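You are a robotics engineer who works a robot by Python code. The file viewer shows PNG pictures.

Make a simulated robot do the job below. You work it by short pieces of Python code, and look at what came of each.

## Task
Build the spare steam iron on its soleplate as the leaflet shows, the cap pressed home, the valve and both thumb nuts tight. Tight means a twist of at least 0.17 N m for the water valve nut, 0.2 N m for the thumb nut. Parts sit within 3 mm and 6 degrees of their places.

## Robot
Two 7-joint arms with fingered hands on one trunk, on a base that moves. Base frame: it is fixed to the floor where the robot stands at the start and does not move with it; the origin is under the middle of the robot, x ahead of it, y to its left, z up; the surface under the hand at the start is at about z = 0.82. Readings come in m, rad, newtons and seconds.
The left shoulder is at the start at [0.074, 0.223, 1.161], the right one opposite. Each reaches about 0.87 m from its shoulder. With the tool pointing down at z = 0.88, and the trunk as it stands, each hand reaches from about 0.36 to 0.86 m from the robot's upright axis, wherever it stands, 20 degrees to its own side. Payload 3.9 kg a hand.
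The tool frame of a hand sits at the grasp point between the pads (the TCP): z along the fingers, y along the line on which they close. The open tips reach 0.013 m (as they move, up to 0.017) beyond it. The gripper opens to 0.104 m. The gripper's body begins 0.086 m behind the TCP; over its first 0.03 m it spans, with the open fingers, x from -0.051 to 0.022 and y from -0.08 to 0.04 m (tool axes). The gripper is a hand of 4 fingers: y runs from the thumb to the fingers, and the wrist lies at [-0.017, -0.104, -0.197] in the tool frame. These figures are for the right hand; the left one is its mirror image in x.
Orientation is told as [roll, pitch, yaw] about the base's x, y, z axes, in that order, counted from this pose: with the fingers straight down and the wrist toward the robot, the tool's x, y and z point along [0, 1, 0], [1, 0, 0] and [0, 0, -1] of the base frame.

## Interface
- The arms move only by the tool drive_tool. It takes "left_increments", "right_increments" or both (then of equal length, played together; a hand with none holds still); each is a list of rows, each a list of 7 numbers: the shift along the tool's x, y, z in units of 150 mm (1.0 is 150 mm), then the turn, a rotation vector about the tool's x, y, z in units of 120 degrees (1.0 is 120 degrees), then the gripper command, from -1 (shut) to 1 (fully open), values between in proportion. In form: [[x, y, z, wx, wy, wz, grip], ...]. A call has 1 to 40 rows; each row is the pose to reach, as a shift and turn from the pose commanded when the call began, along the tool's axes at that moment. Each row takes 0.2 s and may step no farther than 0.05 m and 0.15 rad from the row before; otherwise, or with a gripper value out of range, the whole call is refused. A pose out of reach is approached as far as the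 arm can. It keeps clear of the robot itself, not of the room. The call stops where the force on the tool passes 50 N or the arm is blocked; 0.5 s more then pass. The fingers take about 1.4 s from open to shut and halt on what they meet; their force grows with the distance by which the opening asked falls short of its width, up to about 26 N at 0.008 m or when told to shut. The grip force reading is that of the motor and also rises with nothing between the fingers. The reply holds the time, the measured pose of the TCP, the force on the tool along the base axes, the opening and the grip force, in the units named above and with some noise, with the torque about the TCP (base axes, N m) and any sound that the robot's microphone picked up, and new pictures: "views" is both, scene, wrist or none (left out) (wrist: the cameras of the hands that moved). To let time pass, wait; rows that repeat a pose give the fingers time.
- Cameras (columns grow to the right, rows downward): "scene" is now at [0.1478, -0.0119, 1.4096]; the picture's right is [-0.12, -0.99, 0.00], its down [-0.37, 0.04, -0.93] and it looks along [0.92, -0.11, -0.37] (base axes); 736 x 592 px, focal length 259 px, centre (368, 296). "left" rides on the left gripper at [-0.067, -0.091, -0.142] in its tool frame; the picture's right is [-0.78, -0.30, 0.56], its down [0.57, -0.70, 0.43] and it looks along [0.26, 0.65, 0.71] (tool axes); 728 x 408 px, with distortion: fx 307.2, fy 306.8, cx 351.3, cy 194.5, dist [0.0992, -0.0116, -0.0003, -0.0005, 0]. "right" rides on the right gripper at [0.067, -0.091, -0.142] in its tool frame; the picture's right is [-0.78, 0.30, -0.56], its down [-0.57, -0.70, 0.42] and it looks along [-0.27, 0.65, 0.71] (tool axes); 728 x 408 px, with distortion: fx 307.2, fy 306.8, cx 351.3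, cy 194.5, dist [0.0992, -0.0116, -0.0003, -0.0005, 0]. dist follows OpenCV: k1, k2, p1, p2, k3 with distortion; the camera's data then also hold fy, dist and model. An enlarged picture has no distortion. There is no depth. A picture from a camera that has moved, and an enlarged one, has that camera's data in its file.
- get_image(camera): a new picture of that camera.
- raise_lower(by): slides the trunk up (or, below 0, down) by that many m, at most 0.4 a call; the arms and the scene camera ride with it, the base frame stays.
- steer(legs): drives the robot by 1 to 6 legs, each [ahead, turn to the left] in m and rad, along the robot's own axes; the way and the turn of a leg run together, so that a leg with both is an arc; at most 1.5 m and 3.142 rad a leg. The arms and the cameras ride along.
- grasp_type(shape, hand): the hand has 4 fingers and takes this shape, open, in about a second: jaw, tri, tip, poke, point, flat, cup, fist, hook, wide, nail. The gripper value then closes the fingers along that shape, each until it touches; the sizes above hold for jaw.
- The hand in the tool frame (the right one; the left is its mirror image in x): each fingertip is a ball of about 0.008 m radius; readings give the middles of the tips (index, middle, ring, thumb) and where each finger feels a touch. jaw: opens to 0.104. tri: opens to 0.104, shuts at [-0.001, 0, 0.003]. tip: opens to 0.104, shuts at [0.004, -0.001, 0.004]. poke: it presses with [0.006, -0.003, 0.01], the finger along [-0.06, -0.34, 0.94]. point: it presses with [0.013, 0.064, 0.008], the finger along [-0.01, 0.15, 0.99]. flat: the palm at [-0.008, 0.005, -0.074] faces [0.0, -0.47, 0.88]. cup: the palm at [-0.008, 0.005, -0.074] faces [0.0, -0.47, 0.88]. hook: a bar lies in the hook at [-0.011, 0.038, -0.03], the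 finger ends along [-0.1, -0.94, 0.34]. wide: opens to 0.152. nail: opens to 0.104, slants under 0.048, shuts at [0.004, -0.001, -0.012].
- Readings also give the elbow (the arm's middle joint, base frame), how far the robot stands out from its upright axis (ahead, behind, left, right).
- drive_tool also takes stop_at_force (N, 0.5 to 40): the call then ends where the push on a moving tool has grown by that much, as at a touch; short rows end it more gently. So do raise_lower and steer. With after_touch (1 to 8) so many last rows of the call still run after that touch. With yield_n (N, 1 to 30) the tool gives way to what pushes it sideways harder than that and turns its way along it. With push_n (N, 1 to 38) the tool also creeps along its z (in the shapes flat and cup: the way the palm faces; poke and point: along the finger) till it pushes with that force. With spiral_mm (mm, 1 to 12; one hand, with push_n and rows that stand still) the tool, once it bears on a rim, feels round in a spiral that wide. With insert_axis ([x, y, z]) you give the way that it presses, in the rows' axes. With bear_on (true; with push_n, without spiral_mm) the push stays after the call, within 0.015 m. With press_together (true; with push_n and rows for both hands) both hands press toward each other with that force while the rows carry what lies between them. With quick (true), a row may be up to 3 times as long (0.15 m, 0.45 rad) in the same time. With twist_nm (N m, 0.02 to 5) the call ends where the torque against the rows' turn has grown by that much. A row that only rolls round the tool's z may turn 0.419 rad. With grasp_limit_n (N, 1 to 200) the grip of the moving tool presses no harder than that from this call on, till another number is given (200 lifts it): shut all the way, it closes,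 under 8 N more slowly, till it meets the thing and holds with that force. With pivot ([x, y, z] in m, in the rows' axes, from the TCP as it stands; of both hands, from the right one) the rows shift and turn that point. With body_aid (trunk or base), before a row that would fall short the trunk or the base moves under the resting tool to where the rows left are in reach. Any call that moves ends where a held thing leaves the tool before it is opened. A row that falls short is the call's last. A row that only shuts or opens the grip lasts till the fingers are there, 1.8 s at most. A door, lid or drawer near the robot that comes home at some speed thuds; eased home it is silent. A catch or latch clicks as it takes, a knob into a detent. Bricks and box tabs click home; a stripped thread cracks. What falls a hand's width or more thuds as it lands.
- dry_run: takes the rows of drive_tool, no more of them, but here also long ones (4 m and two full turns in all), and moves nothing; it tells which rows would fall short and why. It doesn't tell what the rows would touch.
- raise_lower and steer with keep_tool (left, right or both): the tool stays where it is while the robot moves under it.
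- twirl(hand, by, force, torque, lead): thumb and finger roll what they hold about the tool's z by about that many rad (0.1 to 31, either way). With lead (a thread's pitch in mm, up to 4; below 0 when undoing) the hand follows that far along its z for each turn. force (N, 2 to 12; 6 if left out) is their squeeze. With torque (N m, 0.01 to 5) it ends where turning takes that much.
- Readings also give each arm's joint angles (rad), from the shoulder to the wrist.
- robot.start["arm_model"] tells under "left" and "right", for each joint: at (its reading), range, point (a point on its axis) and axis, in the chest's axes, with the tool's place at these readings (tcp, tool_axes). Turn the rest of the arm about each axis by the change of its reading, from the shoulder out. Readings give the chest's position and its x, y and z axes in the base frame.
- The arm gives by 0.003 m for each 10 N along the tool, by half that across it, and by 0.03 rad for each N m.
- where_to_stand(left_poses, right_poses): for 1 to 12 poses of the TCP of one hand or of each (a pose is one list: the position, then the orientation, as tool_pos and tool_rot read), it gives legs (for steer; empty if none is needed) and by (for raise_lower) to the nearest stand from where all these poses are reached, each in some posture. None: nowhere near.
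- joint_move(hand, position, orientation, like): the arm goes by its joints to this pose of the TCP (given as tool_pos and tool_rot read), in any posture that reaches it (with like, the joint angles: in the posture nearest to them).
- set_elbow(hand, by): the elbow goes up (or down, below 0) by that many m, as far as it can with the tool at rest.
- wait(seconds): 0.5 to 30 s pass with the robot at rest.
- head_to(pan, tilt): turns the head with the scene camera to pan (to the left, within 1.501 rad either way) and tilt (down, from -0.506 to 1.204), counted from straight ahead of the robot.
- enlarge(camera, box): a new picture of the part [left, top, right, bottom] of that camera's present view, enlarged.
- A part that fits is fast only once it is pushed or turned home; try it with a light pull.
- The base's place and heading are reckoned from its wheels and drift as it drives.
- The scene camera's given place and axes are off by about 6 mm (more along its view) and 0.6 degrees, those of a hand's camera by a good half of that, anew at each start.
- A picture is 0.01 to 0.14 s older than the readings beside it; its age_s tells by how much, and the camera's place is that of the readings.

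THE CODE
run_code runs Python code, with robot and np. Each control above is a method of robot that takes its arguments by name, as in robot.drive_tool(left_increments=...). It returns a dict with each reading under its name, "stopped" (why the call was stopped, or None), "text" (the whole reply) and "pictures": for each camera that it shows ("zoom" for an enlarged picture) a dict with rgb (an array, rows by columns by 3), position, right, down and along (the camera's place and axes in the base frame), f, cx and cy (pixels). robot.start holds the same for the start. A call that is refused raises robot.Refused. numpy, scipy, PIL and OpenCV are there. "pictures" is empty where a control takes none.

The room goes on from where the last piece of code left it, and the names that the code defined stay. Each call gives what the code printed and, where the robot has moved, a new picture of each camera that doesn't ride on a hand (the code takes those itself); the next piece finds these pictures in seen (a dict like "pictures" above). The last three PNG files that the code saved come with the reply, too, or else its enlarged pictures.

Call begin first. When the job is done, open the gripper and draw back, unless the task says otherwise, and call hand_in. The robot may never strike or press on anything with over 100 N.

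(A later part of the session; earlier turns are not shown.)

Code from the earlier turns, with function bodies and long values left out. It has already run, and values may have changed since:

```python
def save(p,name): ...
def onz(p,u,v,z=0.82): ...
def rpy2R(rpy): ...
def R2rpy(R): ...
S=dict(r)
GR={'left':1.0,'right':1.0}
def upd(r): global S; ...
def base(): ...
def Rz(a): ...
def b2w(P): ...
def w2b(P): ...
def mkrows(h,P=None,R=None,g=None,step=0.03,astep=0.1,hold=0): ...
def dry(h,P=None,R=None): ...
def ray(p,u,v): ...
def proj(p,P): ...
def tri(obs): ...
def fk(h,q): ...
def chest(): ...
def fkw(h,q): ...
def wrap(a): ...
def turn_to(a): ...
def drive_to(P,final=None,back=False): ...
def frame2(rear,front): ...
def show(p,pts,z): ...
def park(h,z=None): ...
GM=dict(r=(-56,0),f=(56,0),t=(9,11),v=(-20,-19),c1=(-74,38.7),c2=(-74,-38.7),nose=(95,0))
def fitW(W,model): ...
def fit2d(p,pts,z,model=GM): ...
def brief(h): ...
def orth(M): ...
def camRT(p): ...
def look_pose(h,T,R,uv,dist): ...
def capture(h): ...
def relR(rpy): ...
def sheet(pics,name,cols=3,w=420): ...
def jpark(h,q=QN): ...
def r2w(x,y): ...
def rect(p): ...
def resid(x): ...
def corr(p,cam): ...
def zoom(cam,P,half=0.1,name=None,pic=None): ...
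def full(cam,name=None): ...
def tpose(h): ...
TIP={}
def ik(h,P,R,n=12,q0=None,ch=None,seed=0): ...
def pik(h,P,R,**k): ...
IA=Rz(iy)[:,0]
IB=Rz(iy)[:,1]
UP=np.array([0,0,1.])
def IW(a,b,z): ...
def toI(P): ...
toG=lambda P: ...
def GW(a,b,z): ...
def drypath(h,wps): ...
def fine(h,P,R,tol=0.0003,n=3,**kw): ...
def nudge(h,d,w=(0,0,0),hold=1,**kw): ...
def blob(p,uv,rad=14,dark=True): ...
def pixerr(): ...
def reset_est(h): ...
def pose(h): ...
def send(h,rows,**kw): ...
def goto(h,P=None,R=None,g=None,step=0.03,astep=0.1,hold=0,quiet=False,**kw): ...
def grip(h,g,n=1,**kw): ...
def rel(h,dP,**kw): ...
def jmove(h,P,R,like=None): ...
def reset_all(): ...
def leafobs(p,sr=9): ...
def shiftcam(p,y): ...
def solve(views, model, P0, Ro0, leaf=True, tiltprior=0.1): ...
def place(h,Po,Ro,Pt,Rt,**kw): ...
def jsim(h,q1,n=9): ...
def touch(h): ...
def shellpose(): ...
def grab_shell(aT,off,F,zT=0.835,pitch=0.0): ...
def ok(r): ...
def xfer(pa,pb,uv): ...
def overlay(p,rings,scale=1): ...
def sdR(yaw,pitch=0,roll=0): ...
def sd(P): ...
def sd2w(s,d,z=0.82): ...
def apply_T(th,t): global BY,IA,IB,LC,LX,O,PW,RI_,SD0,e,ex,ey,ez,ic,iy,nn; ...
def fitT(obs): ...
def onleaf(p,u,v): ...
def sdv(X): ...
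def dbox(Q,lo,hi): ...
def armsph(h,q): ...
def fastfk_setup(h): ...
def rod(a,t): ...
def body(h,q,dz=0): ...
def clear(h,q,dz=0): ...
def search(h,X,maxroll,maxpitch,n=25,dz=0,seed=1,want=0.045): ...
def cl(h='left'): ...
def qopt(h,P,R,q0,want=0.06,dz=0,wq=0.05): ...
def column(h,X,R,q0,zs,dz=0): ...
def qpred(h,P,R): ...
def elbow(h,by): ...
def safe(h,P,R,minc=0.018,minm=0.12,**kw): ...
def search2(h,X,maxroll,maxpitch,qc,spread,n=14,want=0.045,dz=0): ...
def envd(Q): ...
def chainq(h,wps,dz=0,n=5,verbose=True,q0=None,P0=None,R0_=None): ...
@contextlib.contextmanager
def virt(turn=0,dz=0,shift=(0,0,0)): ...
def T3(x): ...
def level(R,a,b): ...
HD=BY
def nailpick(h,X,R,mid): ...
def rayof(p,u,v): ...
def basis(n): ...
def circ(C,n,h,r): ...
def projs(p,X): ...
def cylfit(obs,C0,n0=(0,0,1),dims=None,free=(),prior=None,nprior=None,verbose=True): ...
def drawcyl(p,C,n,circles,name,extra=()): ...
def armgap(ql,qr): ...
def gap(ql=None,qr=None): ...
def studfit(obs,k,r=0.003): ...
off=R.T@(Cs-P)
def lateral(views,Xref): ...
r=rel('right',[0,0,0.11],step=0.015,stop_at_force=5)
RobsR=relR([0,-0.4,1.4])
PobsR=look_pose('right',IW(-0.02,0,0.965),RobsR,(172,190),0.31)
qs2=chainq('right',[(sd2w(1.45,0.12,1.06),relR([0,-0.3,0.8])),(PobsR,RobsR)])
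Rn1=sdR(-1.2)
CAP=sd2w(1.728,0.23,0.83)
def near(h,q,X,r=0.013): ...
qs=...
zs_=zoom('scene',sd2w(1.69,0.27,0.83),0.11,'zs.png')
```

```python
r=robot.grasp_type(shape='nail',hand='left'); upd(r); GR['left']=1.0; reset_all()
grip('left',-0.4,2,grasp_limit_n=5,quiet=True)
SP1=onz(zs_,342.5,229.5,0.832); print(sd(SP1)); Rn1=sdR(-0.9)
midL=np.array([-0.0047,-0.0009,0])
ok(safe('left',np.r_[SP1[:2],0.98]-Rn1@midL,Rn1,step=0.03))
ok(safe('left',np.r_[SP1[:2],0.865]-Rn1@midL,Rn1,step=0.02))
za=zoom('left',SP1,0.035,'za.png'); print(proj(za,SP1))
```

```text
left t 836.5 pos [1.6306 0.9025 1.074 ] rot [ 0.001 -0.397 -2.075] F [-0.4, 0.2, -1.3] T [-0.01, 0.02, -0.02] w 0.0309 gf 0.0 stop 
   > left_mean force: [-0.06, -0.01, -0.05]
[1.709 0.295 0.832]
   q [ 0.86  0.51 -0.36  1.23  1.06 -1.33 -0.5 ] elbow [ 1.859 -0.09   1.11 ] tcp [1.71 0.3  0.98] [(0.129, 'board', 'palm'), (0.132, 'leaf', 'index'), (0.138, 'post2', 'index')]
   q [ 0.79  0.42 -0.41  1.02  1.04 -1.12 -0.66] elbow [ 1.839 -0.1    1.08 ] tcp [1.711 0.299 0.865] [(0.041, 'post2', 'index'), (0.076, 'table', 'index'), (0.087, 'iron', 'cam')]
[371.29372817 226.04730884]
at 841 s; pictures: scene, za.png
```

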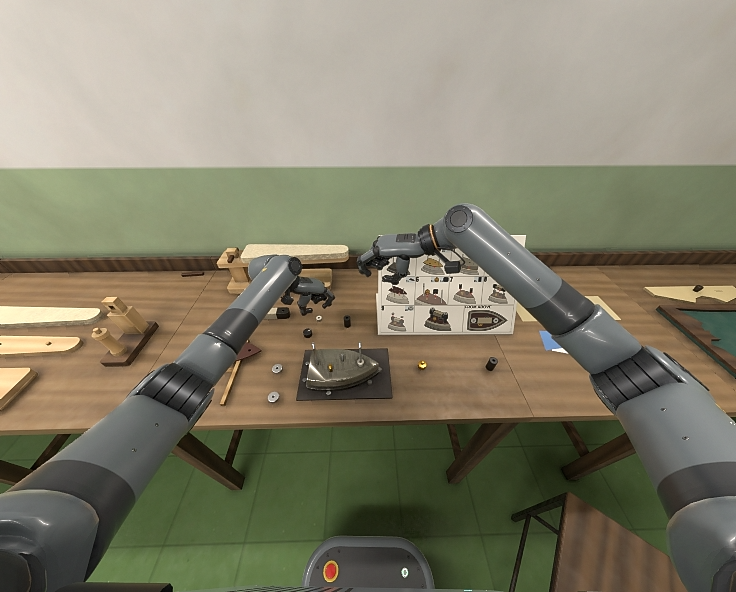

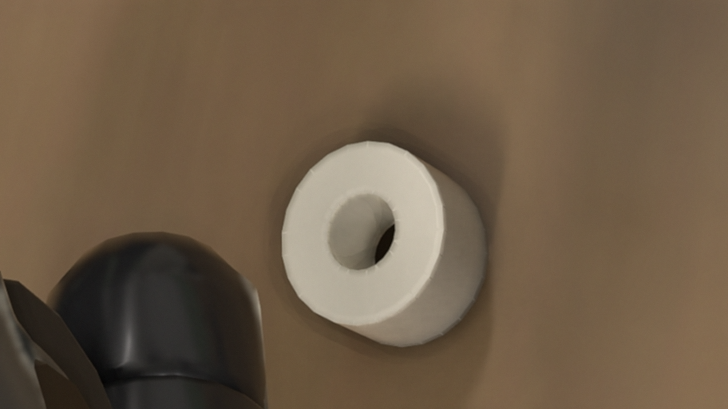

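```python
X=tri([(zs_,342.5,229.5),(za,362,231)]); print(X, onz(za,362,231,0.831)); SP1=onz(za,362,231,0.8312)
nailpick('left',SP1,Rn1,midL)
za=zoom('left',SP1,0.035,'za0.png')
grip('left',-1,10,grasp_limit_n=5,push_n=3)
reset_est('left')
rel('left',[0,0,0.03],step=0.008)
P,R=pose('left'); za=zoom('left',P+R@np.array([-0.004,0,-0.012]),0.035,'za.png')
```

```text
(array([1.6886432 , 0.8304364 , 0.83020844]), [0.0002, 0.0002]) [1.68842278 0.83066454 0.831     ]
left t 843.9 pos [1.6932 0.8293 0.8153] rot [ 0.001 -0.001 -1.577] F [0.4, -0.2, 0.0] T [-0.02, 0.04, 0.03] w 0.0313 gf 0.0 stop stopped in row 9 (left hand): the force on the tool changed by as much as was asked; the c
   > left_touch: [[-0.0134, 0.0165, -0.0041], -, -, -]
left t 847.0 pos [1.6937 0.8296 0.8149] rot [ 0.001 -0.003 -1.577] F [-0.3, 0.2, 2.2] T [-0.01, 0.01, 0.01] w 0.0123 gf 4.9 stop 
   > left_mean force: [0.04, 0.15, 3.07]
   > left_touch: [[-0.0076, 0.007, -0.0094], -, -, [-0.0019, -0.0112, -0.0132]]
left t 848.3 pos [1.6938 0.8304 0.8437] rot [ 0.001 -0.001 -1.577] F [-0.1, -0.2, -0.7] T [-0.03, 0.01, 0.01] w 0.0116 gf 5.3 stop 
   > left_touch: [[-0.0066, 0.0048, -0.0121], -, -, [-0.0019, -0.0108, -0.0142]]
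at 848 s; pictures: scene, za0.png, za.png
```

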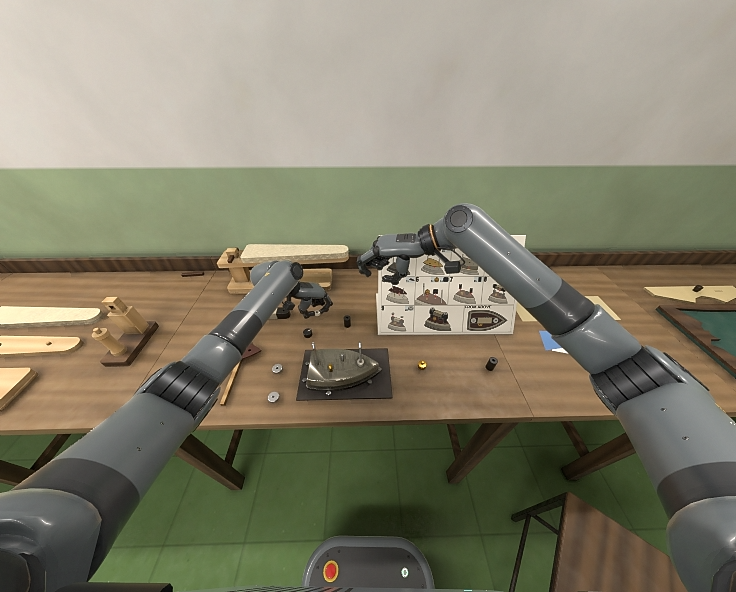

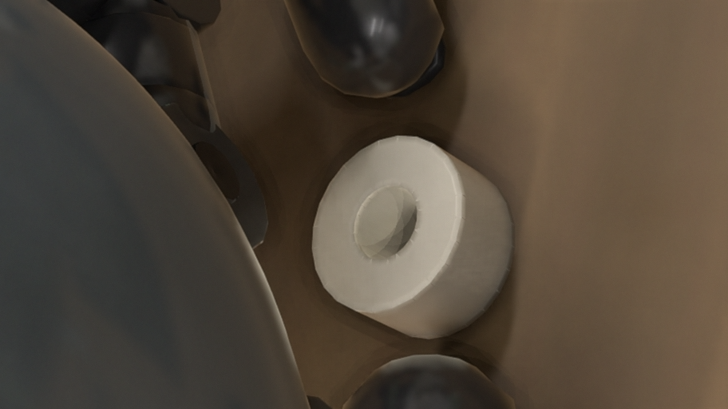

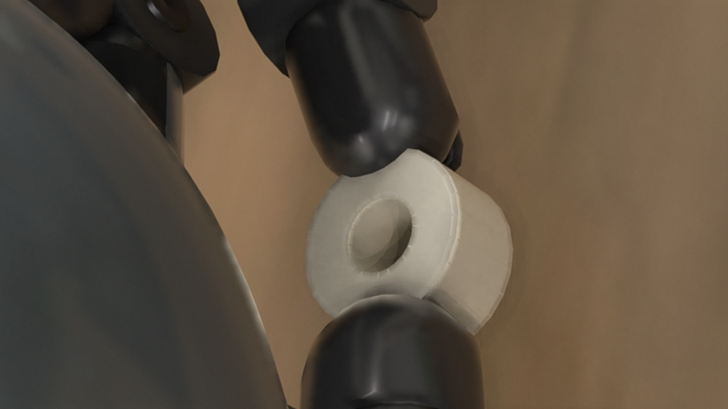

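```python
offL=off*np.array([-1,1,1]); print(offL)
Rn2=sdR(-0.25)
Pt=TIP['r']+np.array([0,0,0.018])-Rn2@offL
ok(safe('left',np.r_[P[:2],0.99],Rn1,step=0.025)); 
ok(safe('left',Pt+[0,0,0.025],Rn2,step=0.025)); print(gap())
ok(safe('left',Pt,Rn2,step=0.01,stop_at_force=3))
T_=TIP['r']+[0,0,0.008]
za=zoom('left',T_,0.04,'za.png'); zb=zoom('right',T_,0.04,'zb.png'); print(proj(za,TIP['r']),proj(zb,TIP['r']))
```

```text
[-0.00252715 -0.00125402 -0.01263021]
   q [ 0.88  0.51 -0.34  1.22  1.06 -1.35 -0.5 ] elbow [ 1.857 -0.088  1.112] tcp [1.713 0.302 0.991] [(0.133, 'board', 'palm'), (0.136, 'leaf', 'index'), (0.149, 'post2', 'index')]
   q [ 0.24  0.52 -0.44  2.26  0.34 -1.58  0.51] elbow [ 1.89  -0.244  1.002] tcp [1.679 0.101 0.988] [(0.044, 'iron', 'index'), (0.184, 'post2', 'index'), (0.198, 'table', 'index')]
(np.float64(0.109), 'palm', 'index')
   q [ 0.21  0.52 -0.46  2.23  0.31 -1.52  0.5 ] elbow [ 1.895 -0.25   0.997] tcp [1.68  0.102 0.964] [(0.026, 'iron', 'index'), (0.166, 'post2', 'index'), (0.175, 'table', 'index')]
[413.09291274 240.45183156] [307.59770042 244.46081867]
at 854 s; pictures: scene, za.png, zb.png
```

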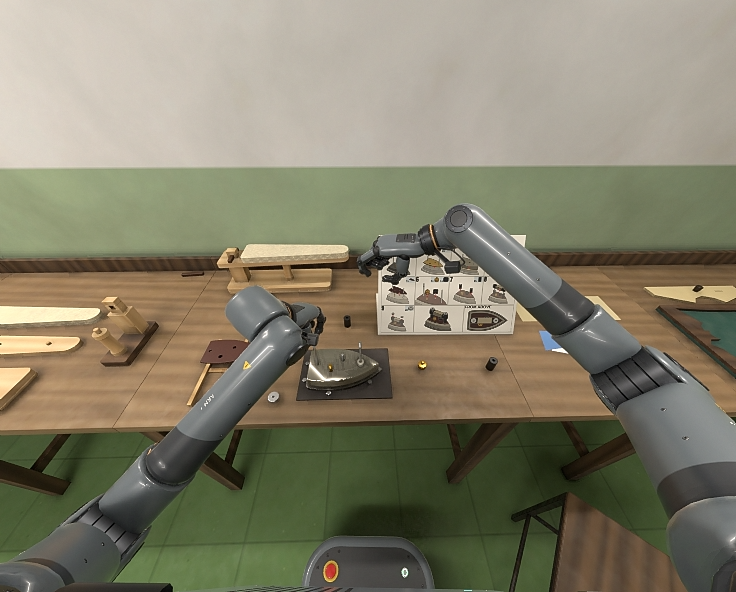

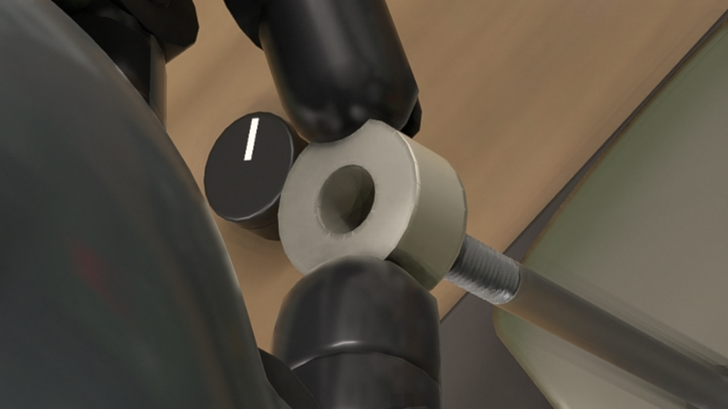

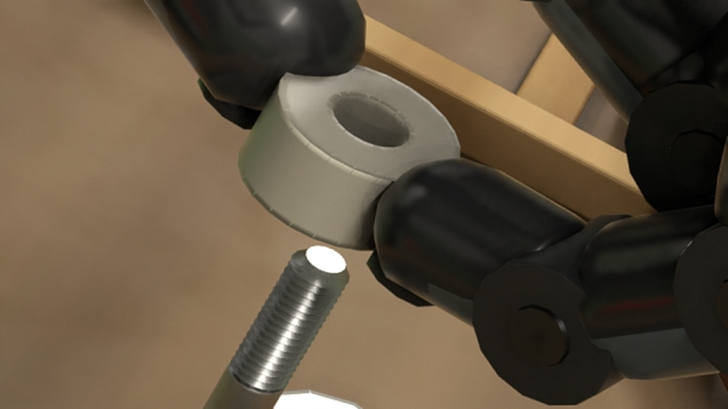

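```python
d_=lateral([(za,[(467,235),(520,263),(447,277),(500,305)],(346,199)),(zb,[(292,254),(230,366),(349,280),(283,390)],(371,121))],TIP['r'])
P,R=pose('left')
ob=[(za,'p',0,0,[(346,199)]),(zb,'p',0,0,[(371,121)]),
    (za,'c',0,'R',[(280,208),(287,178),(305,148),(279,238),(295,267),(375,119),(402,133),(417,166),(413,205),(392,252)]),
    (za,'c','H','R',[(466,205),(458,178),(464,240),(445,277)]),
    (zb,'c',0,'R',[(280,100),(300,135),(345,165),(390,179),(400,80),(437,108),(459,145)]),
    (zb,'c','H','R',[(239,165),(265,208),(310,236),(360,249)])]
Cs,ns,dm_=cylfit(ob,P+R@offL,dims={'R':0.009,'H':-0.010},free=('R','H'))
Ct,nt,_=studfit([(za,'s',0,'r',[(467,235),(520,263),(447,277),(500,305)]),(zb,'s',0,'r',[(292,254),(230,366),(349,280),(283,390)]),(zb,'p',0,0,[(326,259)])],'r')
print('tip vs model',((Ct-TIP['r'])*1e3).round(1),'spacer bottom - tip',((Cs+ns*dm_['H']-Ct)*1e3).round(2))
```

```text
stud lats [-3.5  -3.64  1.96  2.09] part -0.61 diff 0.16 dir [0.29 0.96]
  stud lats [ 0.82  0.53 -5.13 -5.13] part 0.72 diff 2.94 dir [-0.82  0.58]
  offset mm [-2.87  1.04] (a,b) [ 0.87 -2.92]
cyl C [1.5127 0.9305 0.9767] n [0.087 0.037 0.996] tilt 5.4 {'R': np.float64(9.35), 'H': np.float64(-9.23)} rms 0.84
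cyl C [1.5175 0.9287 0.9577] n [-0.001  0.     1.   ] tilt 0.0 {'r': np.float64(2.87)} rms 0.07
tip vs model [ 1.8 -1.4 -0.6] spacer bottom - tip [-5.57  1.47  9.76]
at 854 s; pictures: none, as the robot has not moved
```

```python
for pp_ in (za,zb):
    cylfit([o for o in ob if o[0] is pp_],P+R@offL,dims={'R':0.009,'H':-0.010})
rel('left',[-d_[0],-d_[1],-0.005],quiet=True)
za=zoom('left',T_,0.04,'za.png'); zb=zoom('right',T_,0.04,'zb.png')
```

```text
cyl C [1.5129 0.9302 0.9758] n [ 0.008 -0.031  0.999] tilt 1.8 {} rms 0.10
cyl C [1.5159 0.9316 0.9754] n [0.002 0.004 1.   ] tilt 0.2 {} rms 0.06
at 854 s; pictures: scene, za.png, zb.png
```

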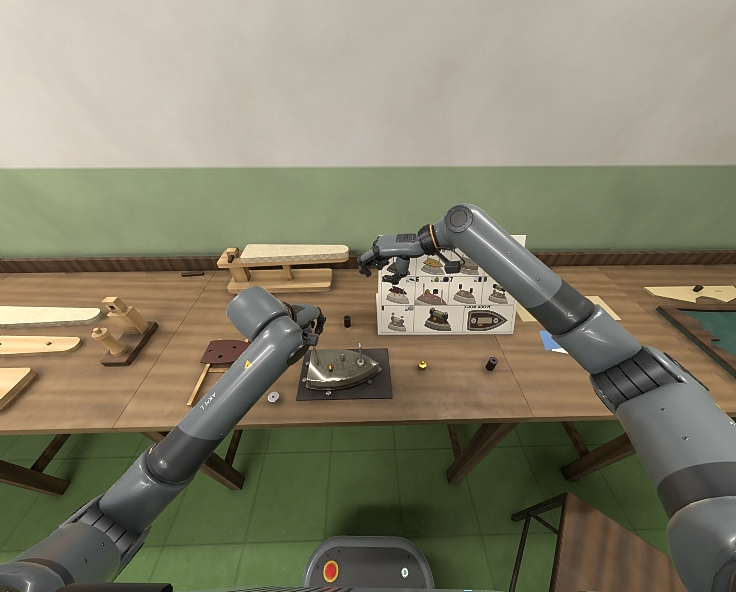

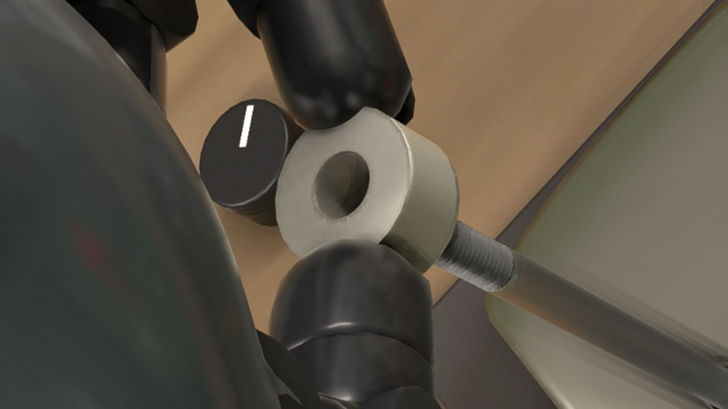

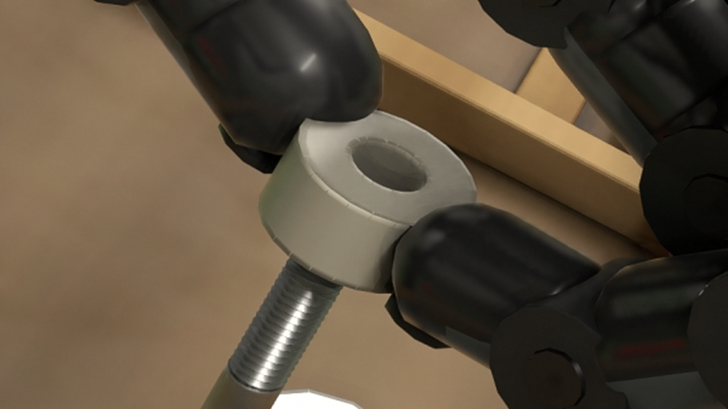

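```python
d_=lateral([(za,[(459,222),(514,250),(437,264),(493,292)],(342,185)),(zb,[(289,259),(228,365),(342,288),(281,389)],(388,165))],TIP['r'])
if np.linalg.norm(d_)<0.0012:
    r=rel('left',[-d_[0],-d_[1],-0.0015],quiet=True)
    r=rel('left',[0,0,-0.018],step=0.003,stop_at_force=2.5)
    zb=zoom('right',TIP['r'],0.05,'zb.png')
```

```text
stud lats [-4.4  -4.65  1.11  1.1 ] part -1.85 diff -0.14 dir [0.28 0.96]
  stud lats [ 0.69  0.61 -5.08 -5.04] part -2.85 diff -0.64 dir [-0.82  0.58]
  offset mm [ 0.57 -0.31] (a,b) [-0.09  0.64]
left t 856.7 pos [1.5216 0.9286 0.9392] rot [ 0.003  0.002 -0.932] F [0.7, 0.4, -0.1] T [0.01, 0.02, 0.04] w 0.0112 gf 5.9 stop 
   > left_touch: [[-0.0048, 0.0056, -0.0114], -, -, [-0.0016, -0.0113, -0.0126]]
at 857 s; pictures: scene, zb.png
```

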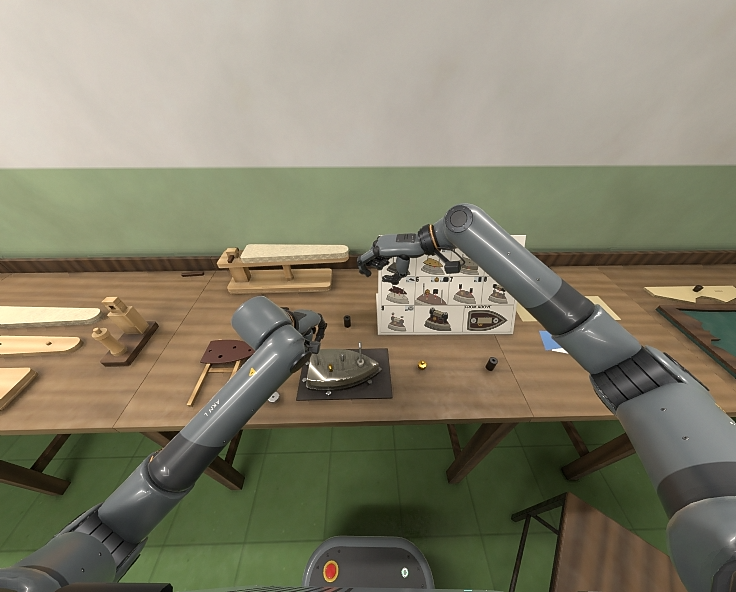

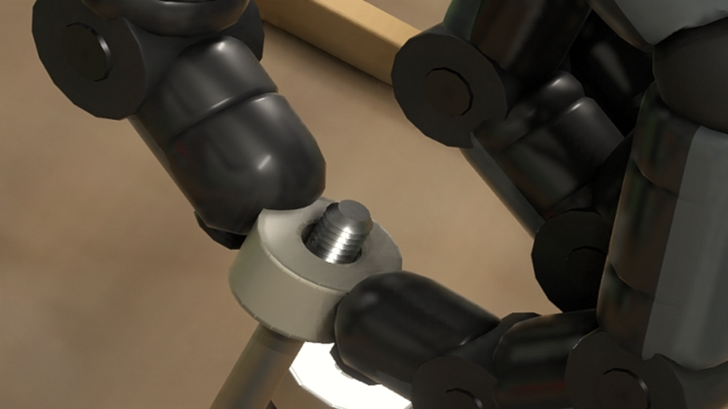

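```python
r=rel('left',[0,0,-0.052],step=0.004,stop_at_force=2.5)
r=grip('left',-0.45,2,quiet=True)
r=rel('left',[0,0,0.11],step=0.015,stop_at_force=5)
zb=zoom('right',IW(0,0,0.89),0.12,'zb.png')
ok(safe('left',sd2w(1.80,0.12,1.03),sdR(-0.25),step=0.03))
HS=sd2w(1.93,0.17,0.835)
zc=zoom('left',HS,0.15,'zc.png'); p2=full('left','l.png')
```

```text
left t 860.0 pos [1.5205 0.9284 0.8876] rot [ 0.003  0.    -0.932] F [0.8, 0.3, -0.3] T [0.02, -0.02, -0.03] w 0.0112 gf 4.8 stop 
   > left_touch: [[-0.0059, 0.0056, -0.0102], -, -, [-0.0025, -0.0112, -0.0122]]
left t 861.5 pos [1.5206 0.9283 0.8874] rot [ 0.003  0.    -0.932] F [0.3, -0.3, -1.0] T [0.0, 0.0, 0.02] w 0.0278 gf 0.0 stop 
   > left_mean force: [0.05, -0.27, -0.02]
left t 866.3 pos [1.5227 0.9286 0.9984] rot [ 0.001  0.    -0.932] F [0.2, -0.3, 0.1] T [-0.03, 0.01, 0.03] w 0.0278 gf 0.0 stop 
   q [ 0.21  0.64 -0.06  2.24  0.65 -1.62  0.28] elbow [ 1.93  -0.252  1.022] tcp [1.801 0.118 1.03 ] [(0.128, 'iron', 'index'), (0.241, 'table', 'index'), (0.255, 'post2', 'index')]
at 868 s; pictures: scene, zb.png, zc.png, l.png
```

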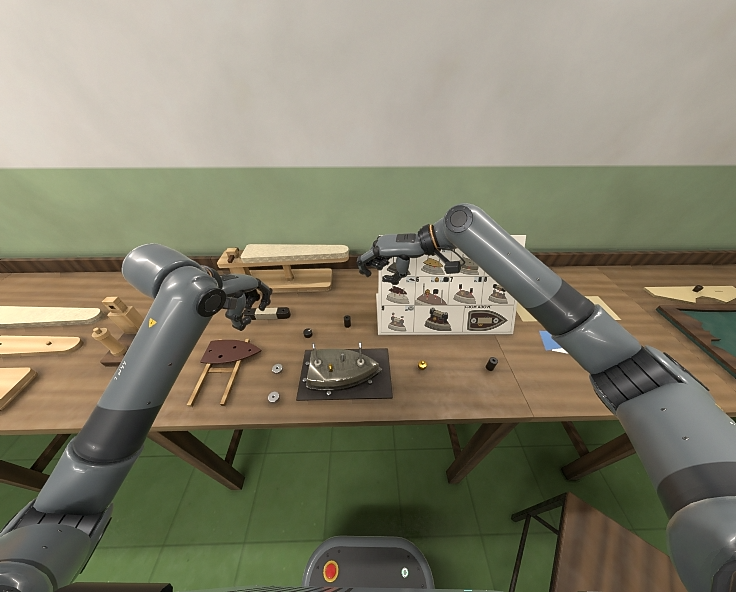

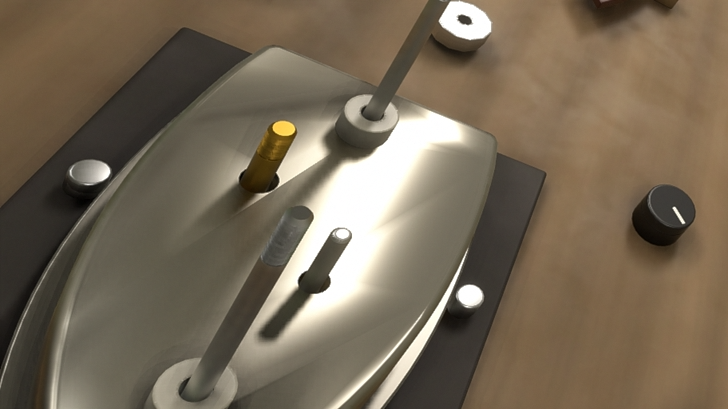

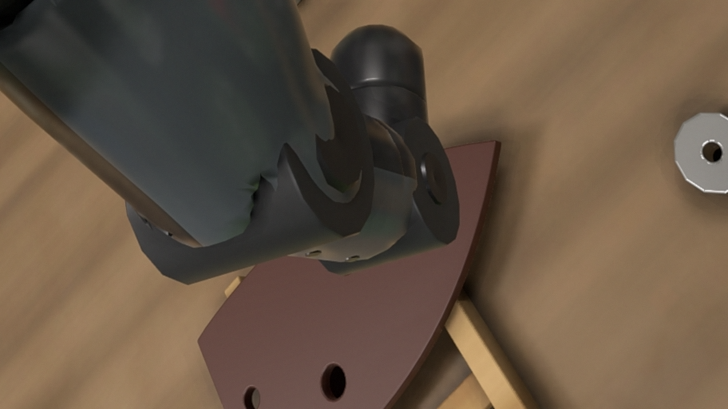

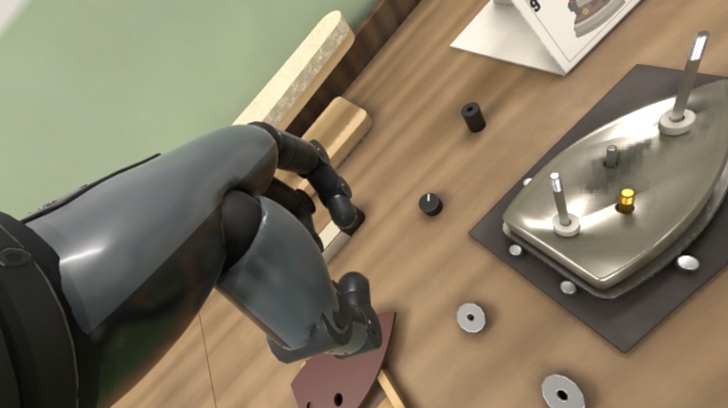

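```python
zs_=zoom('scene',HS,0.14,'zs.png')
Rv_=sdR(0.0,-0.2); Pv_=look_pose('left',HS,Rv_,(520,200),0.27); print(sd(Pv_))
ok(safe('left',Pv_,Rv_,step=0.03))
zc=zoom('left',HS,0.15,'zc.png')
print(GM)
```

```text
[2.033 0.13  0.93 ]
   q [-0.07  0.62  0.3   1.86  0.73 -1.07 -0.09] elbow [ 1.939 -0.332  1.012] tcp [2.032 0.13  0.929] [(0.139, 'table', 'thumb'), (0.282, 'bbase', 'index'), (0.285, 'board', 'index')]
{'r': (-56.15, 0), 'f': (56.15, 0), 't': (9.1, 11.1), 'v': (-19.9, -18.7), 'c1': (-73.9, 39.1), 'c2': (-73.9, -39.1), 'nose': (95.5, 0)}
at 871 s; pictures: scene, zs.png, zc.png
```

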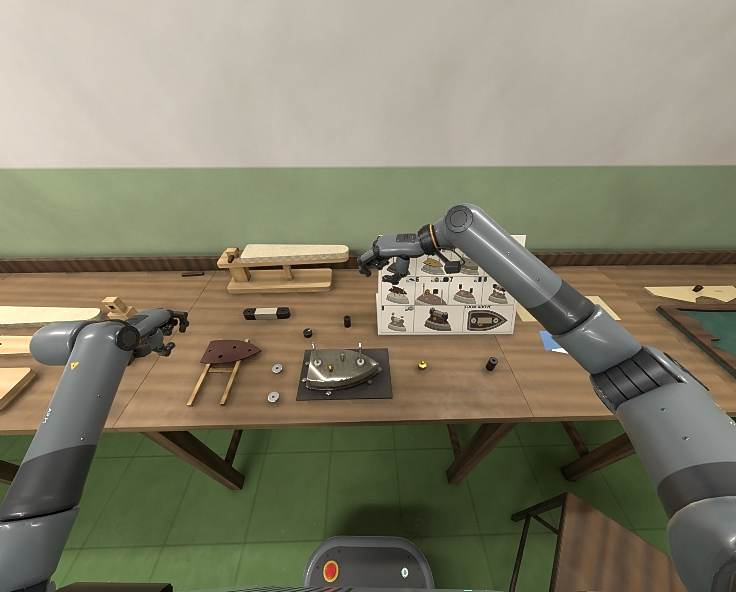

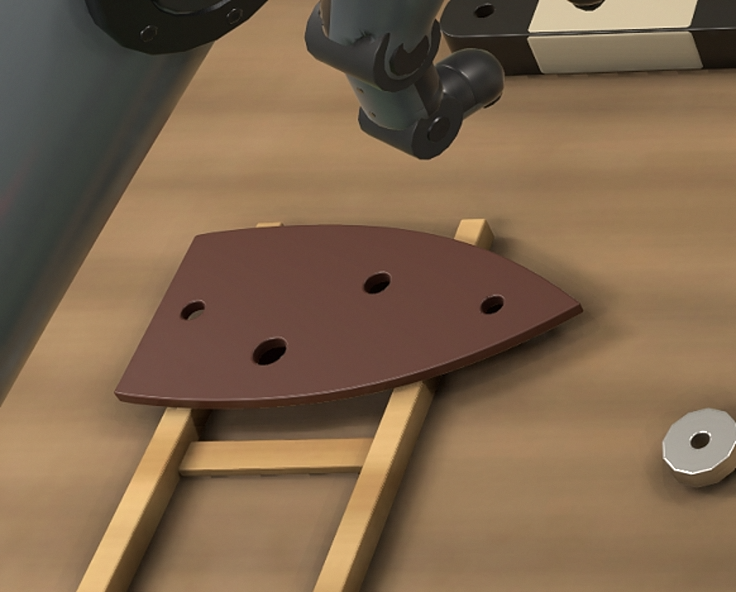

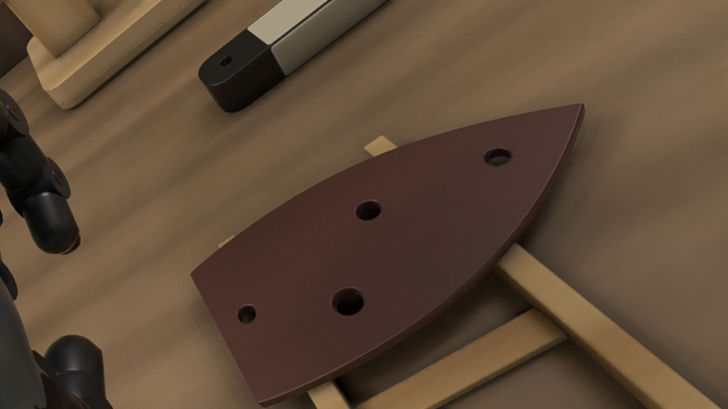

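```python
A_={'r':(193,309),'v':(269,351),'t':(377,282),'f':(492,304),'c1':(196,236),'c2':(115,393),'nose':(581,305)}
B_={'r':(247,314),'v':(348,301),'t':(369,210),'f':(498,157),'c1':(191,273),'c2':(260,403),'nose':(582,104)}
HP={}
for k in A_:
    X,res=tri([(zs_,*A_[k]),(zc,*B_[k])]); HP[k]=X; print(k,sdv(X[None])[0].round(4),res)
hc_=(HP['r']+HP['f'])/2; hA_=HP['f']-HP['r']; print(np.linalg.norm(hA_)); hA_[2]=0; hA_/=np.linalg.norm(hA_); hB_=np.cross(UP,hA_); zt=np.mean([HP[k][2] for k in 'rvtf'])
def toH(X): return np.array([(X-hc_)@hA_,(X-hc_)@hB_,X[2]-zt])*1e3
print('yaw vs iron',np.degrees(np.arctan2(hA_@IB,hA_@IA)), zt)
for k in HP: print(k,toH(HP[k]).round(1))
print('far edge',[toH(onz(zc,u,v,zt))[:2].round(1) for u,v in [(240,232),(300,193),(350,168),(400,147),(450,130),(520,113)]])
print('near edge',[toH(onz(zc,u,v,zt))[:2].round(1) for u,v in [(310,384),(370,351),(420,318),(470,277),(515,230),(555,168)]])
for nm_,a_,b_ in [('railtop R far',(473,220),(374,141)),('cross',(376,440),(533,309))]:
    X,res=tri([(zs_,*a_),(zc,*b_)]); print(nm_,toH(X).round(1),X[2].round(4),res)
print('rails',[toH(onz(zs_,u,v,0.832)).round(1) for u,v in [(167,409),(193,410),(395,390),(421,384),(258,224),(283,223),(461,220),(486,219),(190,441),(376,440),(182,470),(366,467)]])
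print('thick',[ (proj(zs_,HP['c2']-[0,0,t_])).round(1) for t_ in (0,0.003,0.004,0.005)])
```

```text
r [1.9995 0.159  0.8378] [0.0007, 0.0007]
v [1.9628 0.1411 0.8379] [0.001, 0.001]
t [1.9347 0.1721 0.8383] [0.0008, 0.0008]
f [1.8875 0.1629 0.8379] [0.0009, 0.0009]
c1 [2.0137 0.1927 0.8387] [0.0011, 0.0011]
c2 [2.0114 0.1225 0.8372] [0.0008, 0.0008]
nose [1.8546 0.1647 0.8364] [0.0014, 0.0014]
0.11214331634596877
yaw vs iron -0.30968032777965443 0.8379479885942746
r [-56.1  -0.   -0.2]
v [-20.  -19.1  -0.1]
t [ 9.2 10.8  0.3]
f [56.1 -0.  -0. ]
c1 [-69.   34.2   0.7]
c2 [-69.2 -36.   -0.7]
nose [89.   0.6 -1.5]
far edge [array([-39.4,  40.6]), array([-7.1, 40.2]), array([16.1, 36.2]), array([36.5, 30.7]), array([54.2, 23.9]), array([74.6, 12.5])]
near edge [array([-48.9, -38.6]), array([-24.5, -39. ]), array([ -4.1, -37.6]), array([ 17.6, -33.8]), array([ 39.3, -27.4]), array([ 64.3, -15. ])]
railtop R far [32.9 44.9 -5.6] 0.8323 [0.0012, 0.0012]
cross [ 26.1 -49.4 -12.3] 0.8256 [0.0015, 0.0015]
rails [array([-50.9, -40.7,  -5.9]), array([-41.3, -41.3,  -5.9]), array([ 29.3, -34.3,  -5.9]), array([ 38. , -32. ,  -5.9]), array([-51.2,  43.4,  -5.9]), array([-41.5,  43.7,  -5.9]), array([28.5, 43.8, -5.9]), array([38.2, 44.1, -5.9]), array([-37. , -54.2,  -5.9]), array([ 29.7, -55.2,  -5.9]), array([-34.9, -65.9,  -5.9]), array([ 30. , -66.1,  -5.9])]
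thick [array([116.1, 390.7]), array([119.7, 395.3]), array([120.8, 396.9]), array([122. , 398.4])]
at 871 s; pictures: none, as the robot has not moved
```

```python
HM={'r':(-56.15,0),'f':(56.15,0),'t':(9.1,11.1),'v':(-19.9,-18.7),'c1':(-69.1,35.1),'c2':(-69.1,-35.1),'nose':(89.3,0)}
def HW(a,b,z): return np.r_[(hc_+hA_*a+hB_*b)[:2],z]
Rh_=np.array([-hA_,hB_,-UP]).T; print(np.linalg.det(Rh_), R2rpy(Rh_), HD)
r=robot.grasp_type(shape='tri',hand='left'); upd(r); GR['left']=1.0; reset_all()
grip('left',0.8,2,grasp_limit_n=15,quiet=True); print(S['left_fingertips'])
ok(safe('left',HW(0.005,0.003,0.93),Rh_,step=0.025))
ok(safe('left',HW(0.005,0.003,0.862),Rh_,step=0.015,stop_at_force=3))
zc=zoom('left',HW(0.005,0,0.838),0.12,'zc.png'); zs_=zoom('scene',HS,0.14,'zs.png')
```

```text
1.0 [ 0.          0.         -0.64475213] -0.6800805453226433
left t 872.2 pos [1.7614 1.1857 0.9271] rot [-0.001 -0.196 -0.676] F [0.3, -1.0, 0.5] T [0.01, 0.0, -0.02] w 0.0944 gf 0.1 stop 
   > left_mean force: [-0.13, 0.21, -0.1]
[[-0.0119, 0.054, 0.0037], [0.0106, 0.0545, 0.004], [0.0304, -0.0075, -0.0542], [0.0005, -0.0569, 0.003]]
   q [ 0.13  0.6   0.05  1.86  0.51 -1.33  0.2 ] elbow [ 1.93  -0.271  1.012] tcp [1.938 0.163 0.931] [(0.144, 'table', 'index'), (0.197, 'iron', 'cam'), (0.244, 'bbase', 'index')]
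   q [ 0.09  0.55  0.    1.74  0.47 -1.16  0.16] elbow [ 1.914 -0.284  1.003] tcp [1.939 0.164 0.862] [(0.074, 'table', 'index'), (0.169, 'iron', 'cam'), (0.222, 'bbase', 'index')]
at 877 s; pictures: scene, zc.png, zs.png
```

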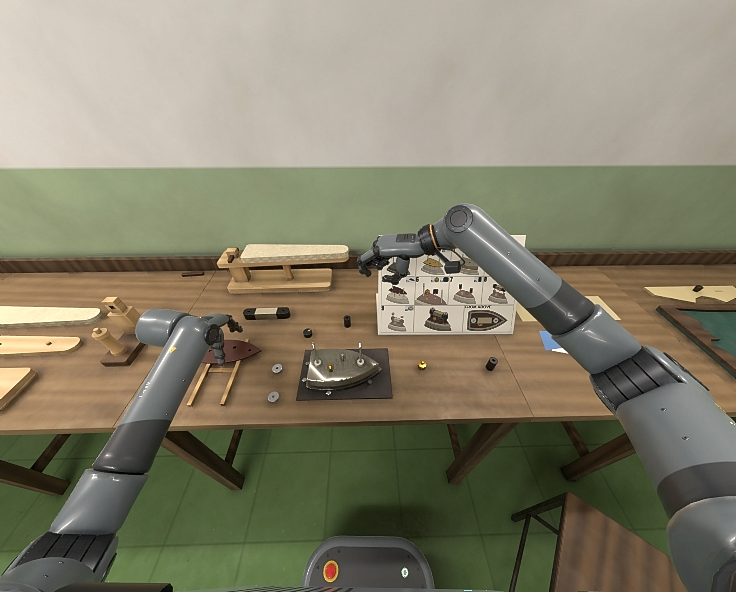

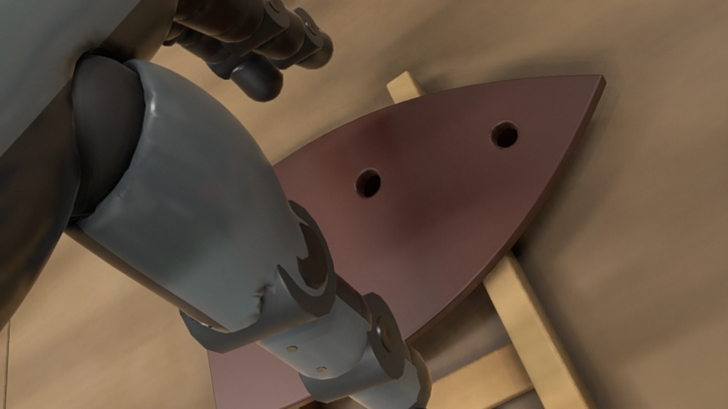

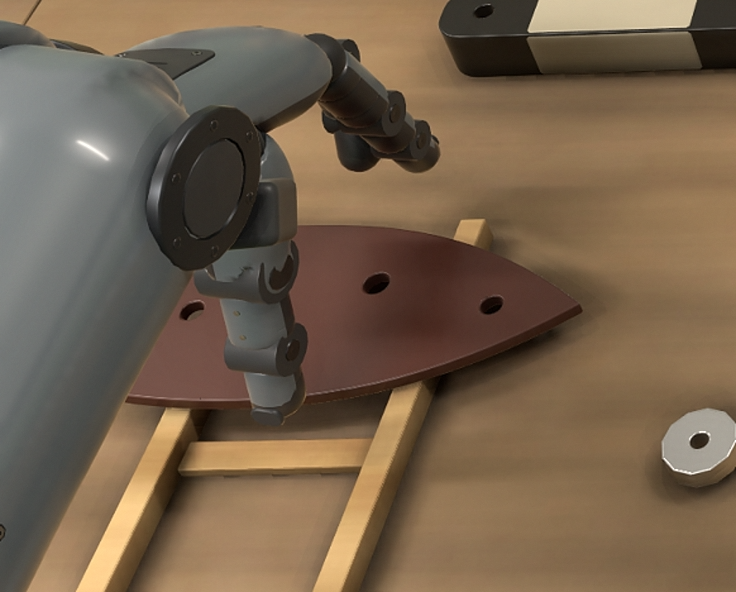

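```python
grip('left',0.66,2,quiet=True)
r=goto('left',HW(0.005,0.002,0.8385),Rh_,step=0.003,stop_at_force=2.5)
P,R=pose('left'); print([toH(P+R@np.array(t)).round(1) for t in S['left_fingertips']])
zs_=zoom('scene',HS,0.14,'zs.png')
```

```text
left t 878.1 pos [1.7302 1.0931 0.8626] rot [-0.006 -0.006 -0.642] F [-0.4, 1.2, -0.4] T [-0.02, 0.06, 0.01] w 0.0885 gf 0.1 stop 
   > left_mean force: [0.06, -0.14, -0.04]
left t 880.1 pos [1.7281 1.0929 0.8396] rot [-0.005  0.003 -0.647] F [-0.9, -0.1, 0.8] T [0.0, 0.0, 0.0] w 0.0867 gf 0.2 stop 
[array([16.2, 52.8, -3.5]), array([-5.6, 52.8, -3.1]), array([-24.6,  -4.9,  53.6]), array([  4.9, -49.3,  -2.1])]
at 880 s; pictures: scene, zs.png
```

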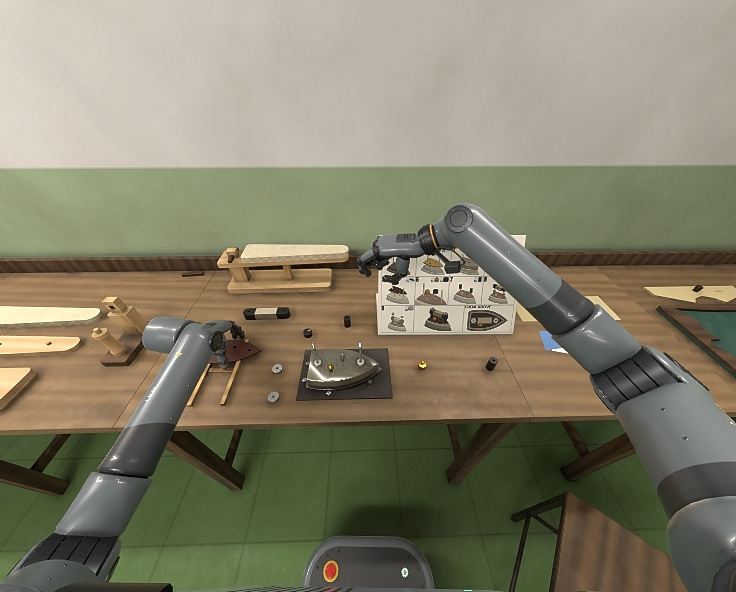

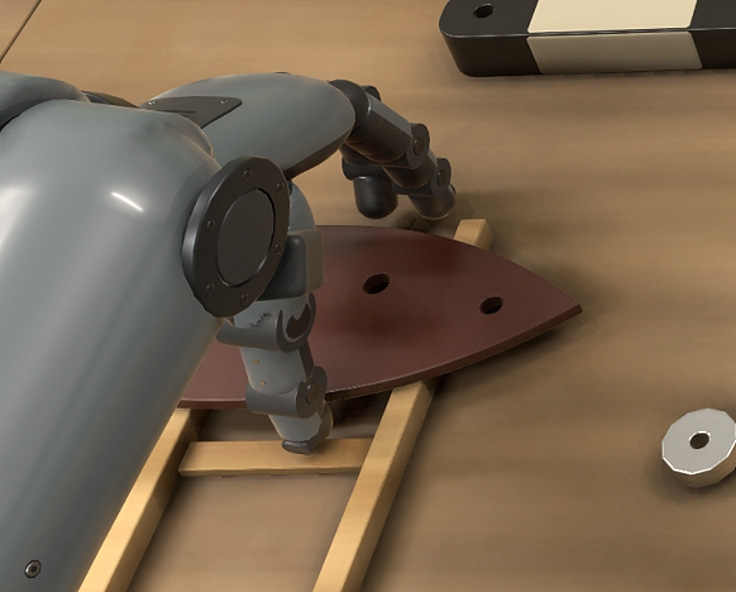

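```python
rel('left',[0,0,-0.0013],quiet=True,stop_at_force=2.5)
grip('left',-1,4,grasp_limit_n=15)
print(S['left_fingertips'])
rel('left',[0,0,0.02],step=0.005)
zs_=zoom('scene',HS,0.14,'zs.png'); P,R=pose('left'); zc=zoom('left',P,0.12,'zc.png')
```

```text
left t 882.5 pos [1.7292 1.0949 0.8385] rot [-0.005  0.003 -0.647] F [0.7, 0.7, 0.1] T [0.03, -0.03, -0.01] w 0.0724 gf 14.6 stop 
   > left_mean force: [-0.16, 0.06, -0.1]
   > left_touch: [[-0.0103, 0.0365, 0.0032], [0.0114, 0.0387, 0.0034], -, [0.0004, -0.037, 0.0026]]
[[-0.0107, 0.0422, 0.0036], [0.0116, 0.0448, 0.0039], [0.0304, -0.0069, -0.0558], [-0.0003, -0.0432, 0.0036]]
left t 883.9 pos [1.729  1.0914 0.8578] rot [-0.005  0.001 -0.647] F [-0.3, 0.1, -1.0] T [-0.02, -0.02, 0.0] w 0.0708 gf 15.3 stop 
   > left_touch: [[-0.0099, 0.0367, 0.0046], [0.0109, 0.0392, 0.0044], -, [0.0013, -0.0371, 0.0029]]
at 884 s; pictures: scene, zs.png, zc.png
```

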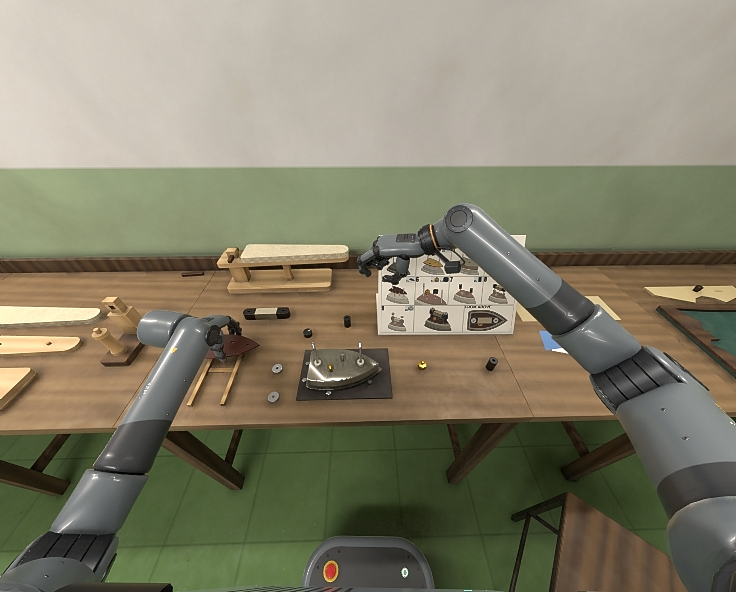

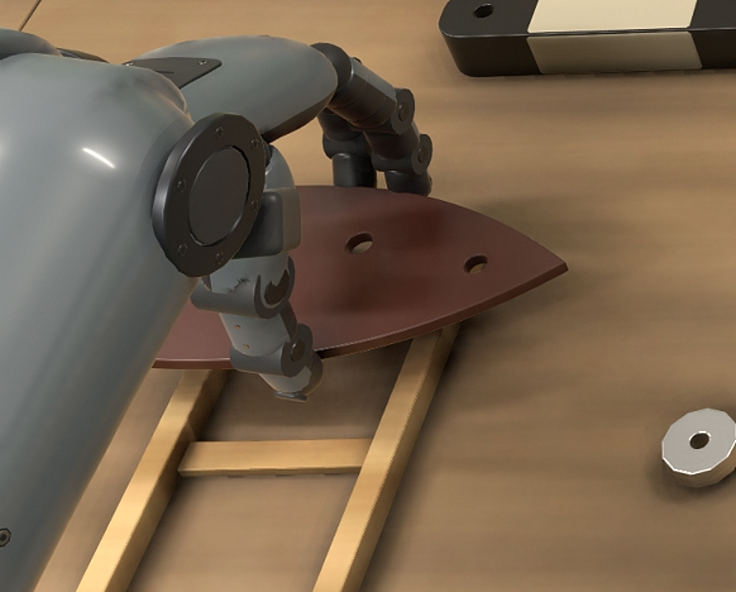

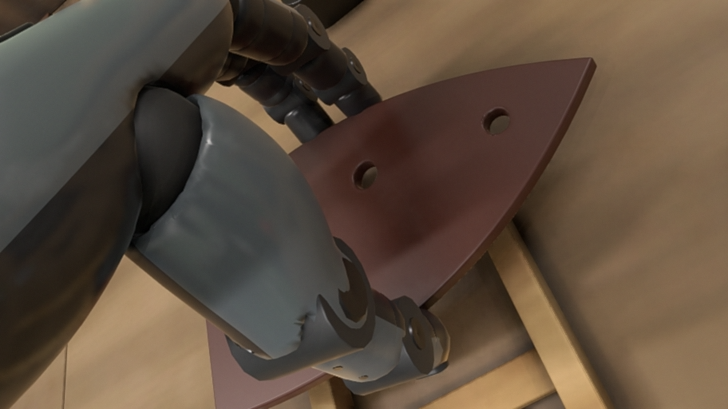

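```python
RhI=np.array([-IA,IB,-UP]).T
ok(safe('left',HW(0.005,0.002,1.0),Rh_,step=0.015))
ok(safe('left',IW(0.005,0.001,0.995),RhI,step=0.015)); print(gap()); brief('left')
za=zoom('left',IW(0.02,0,0.97),0.12,'za.png'); zb=zoom('right',IW(0,0,0.95),0.13,'zb.png'); zs_=zoom('scene',IW(0,0,0.92),0.16,'zs.png')
```

```text
q [ 0.22  0.66  0.11  1.92  0.6  -1.49  0.22] elbow [ 1.939 -0.249  1.03 ] tcp [1.938 0.164 1.001] [(0.212, 'table', 'index'), (0.243, 'iron', 'cam'), (0.251, 'board', 'index')]
   q [ 0.37  0.31 -0.63  2.15  0.01 -1.78  0.82] elbow [ 1.826 -0.209  0.991] tcp [1.617 0.103 0.995] [(0.054, 'iron', 'index'), (0.18, 'leaf', 'index'), (0.183, 'post2', 'index')]
(np.float64(0.068), 'palm', 'index')
left t 891.1 pos [1.4801 0.8819 0.9943] rot [ 0.005  0.    -0.641] F [-0.5, 0.4, -0.6] T [-0.04, 0.0, -0.01] w 0.0691 gf 15.0 stop 
   > left_touch: [[-0.0105, 0.0361, 0.0039], [0.0117, 0.0387, 0.0045], -, [0.0022, -0.0381, 0.0025]]
at 891 s; pictures: scene, za.png, zb.png, zs.png
```

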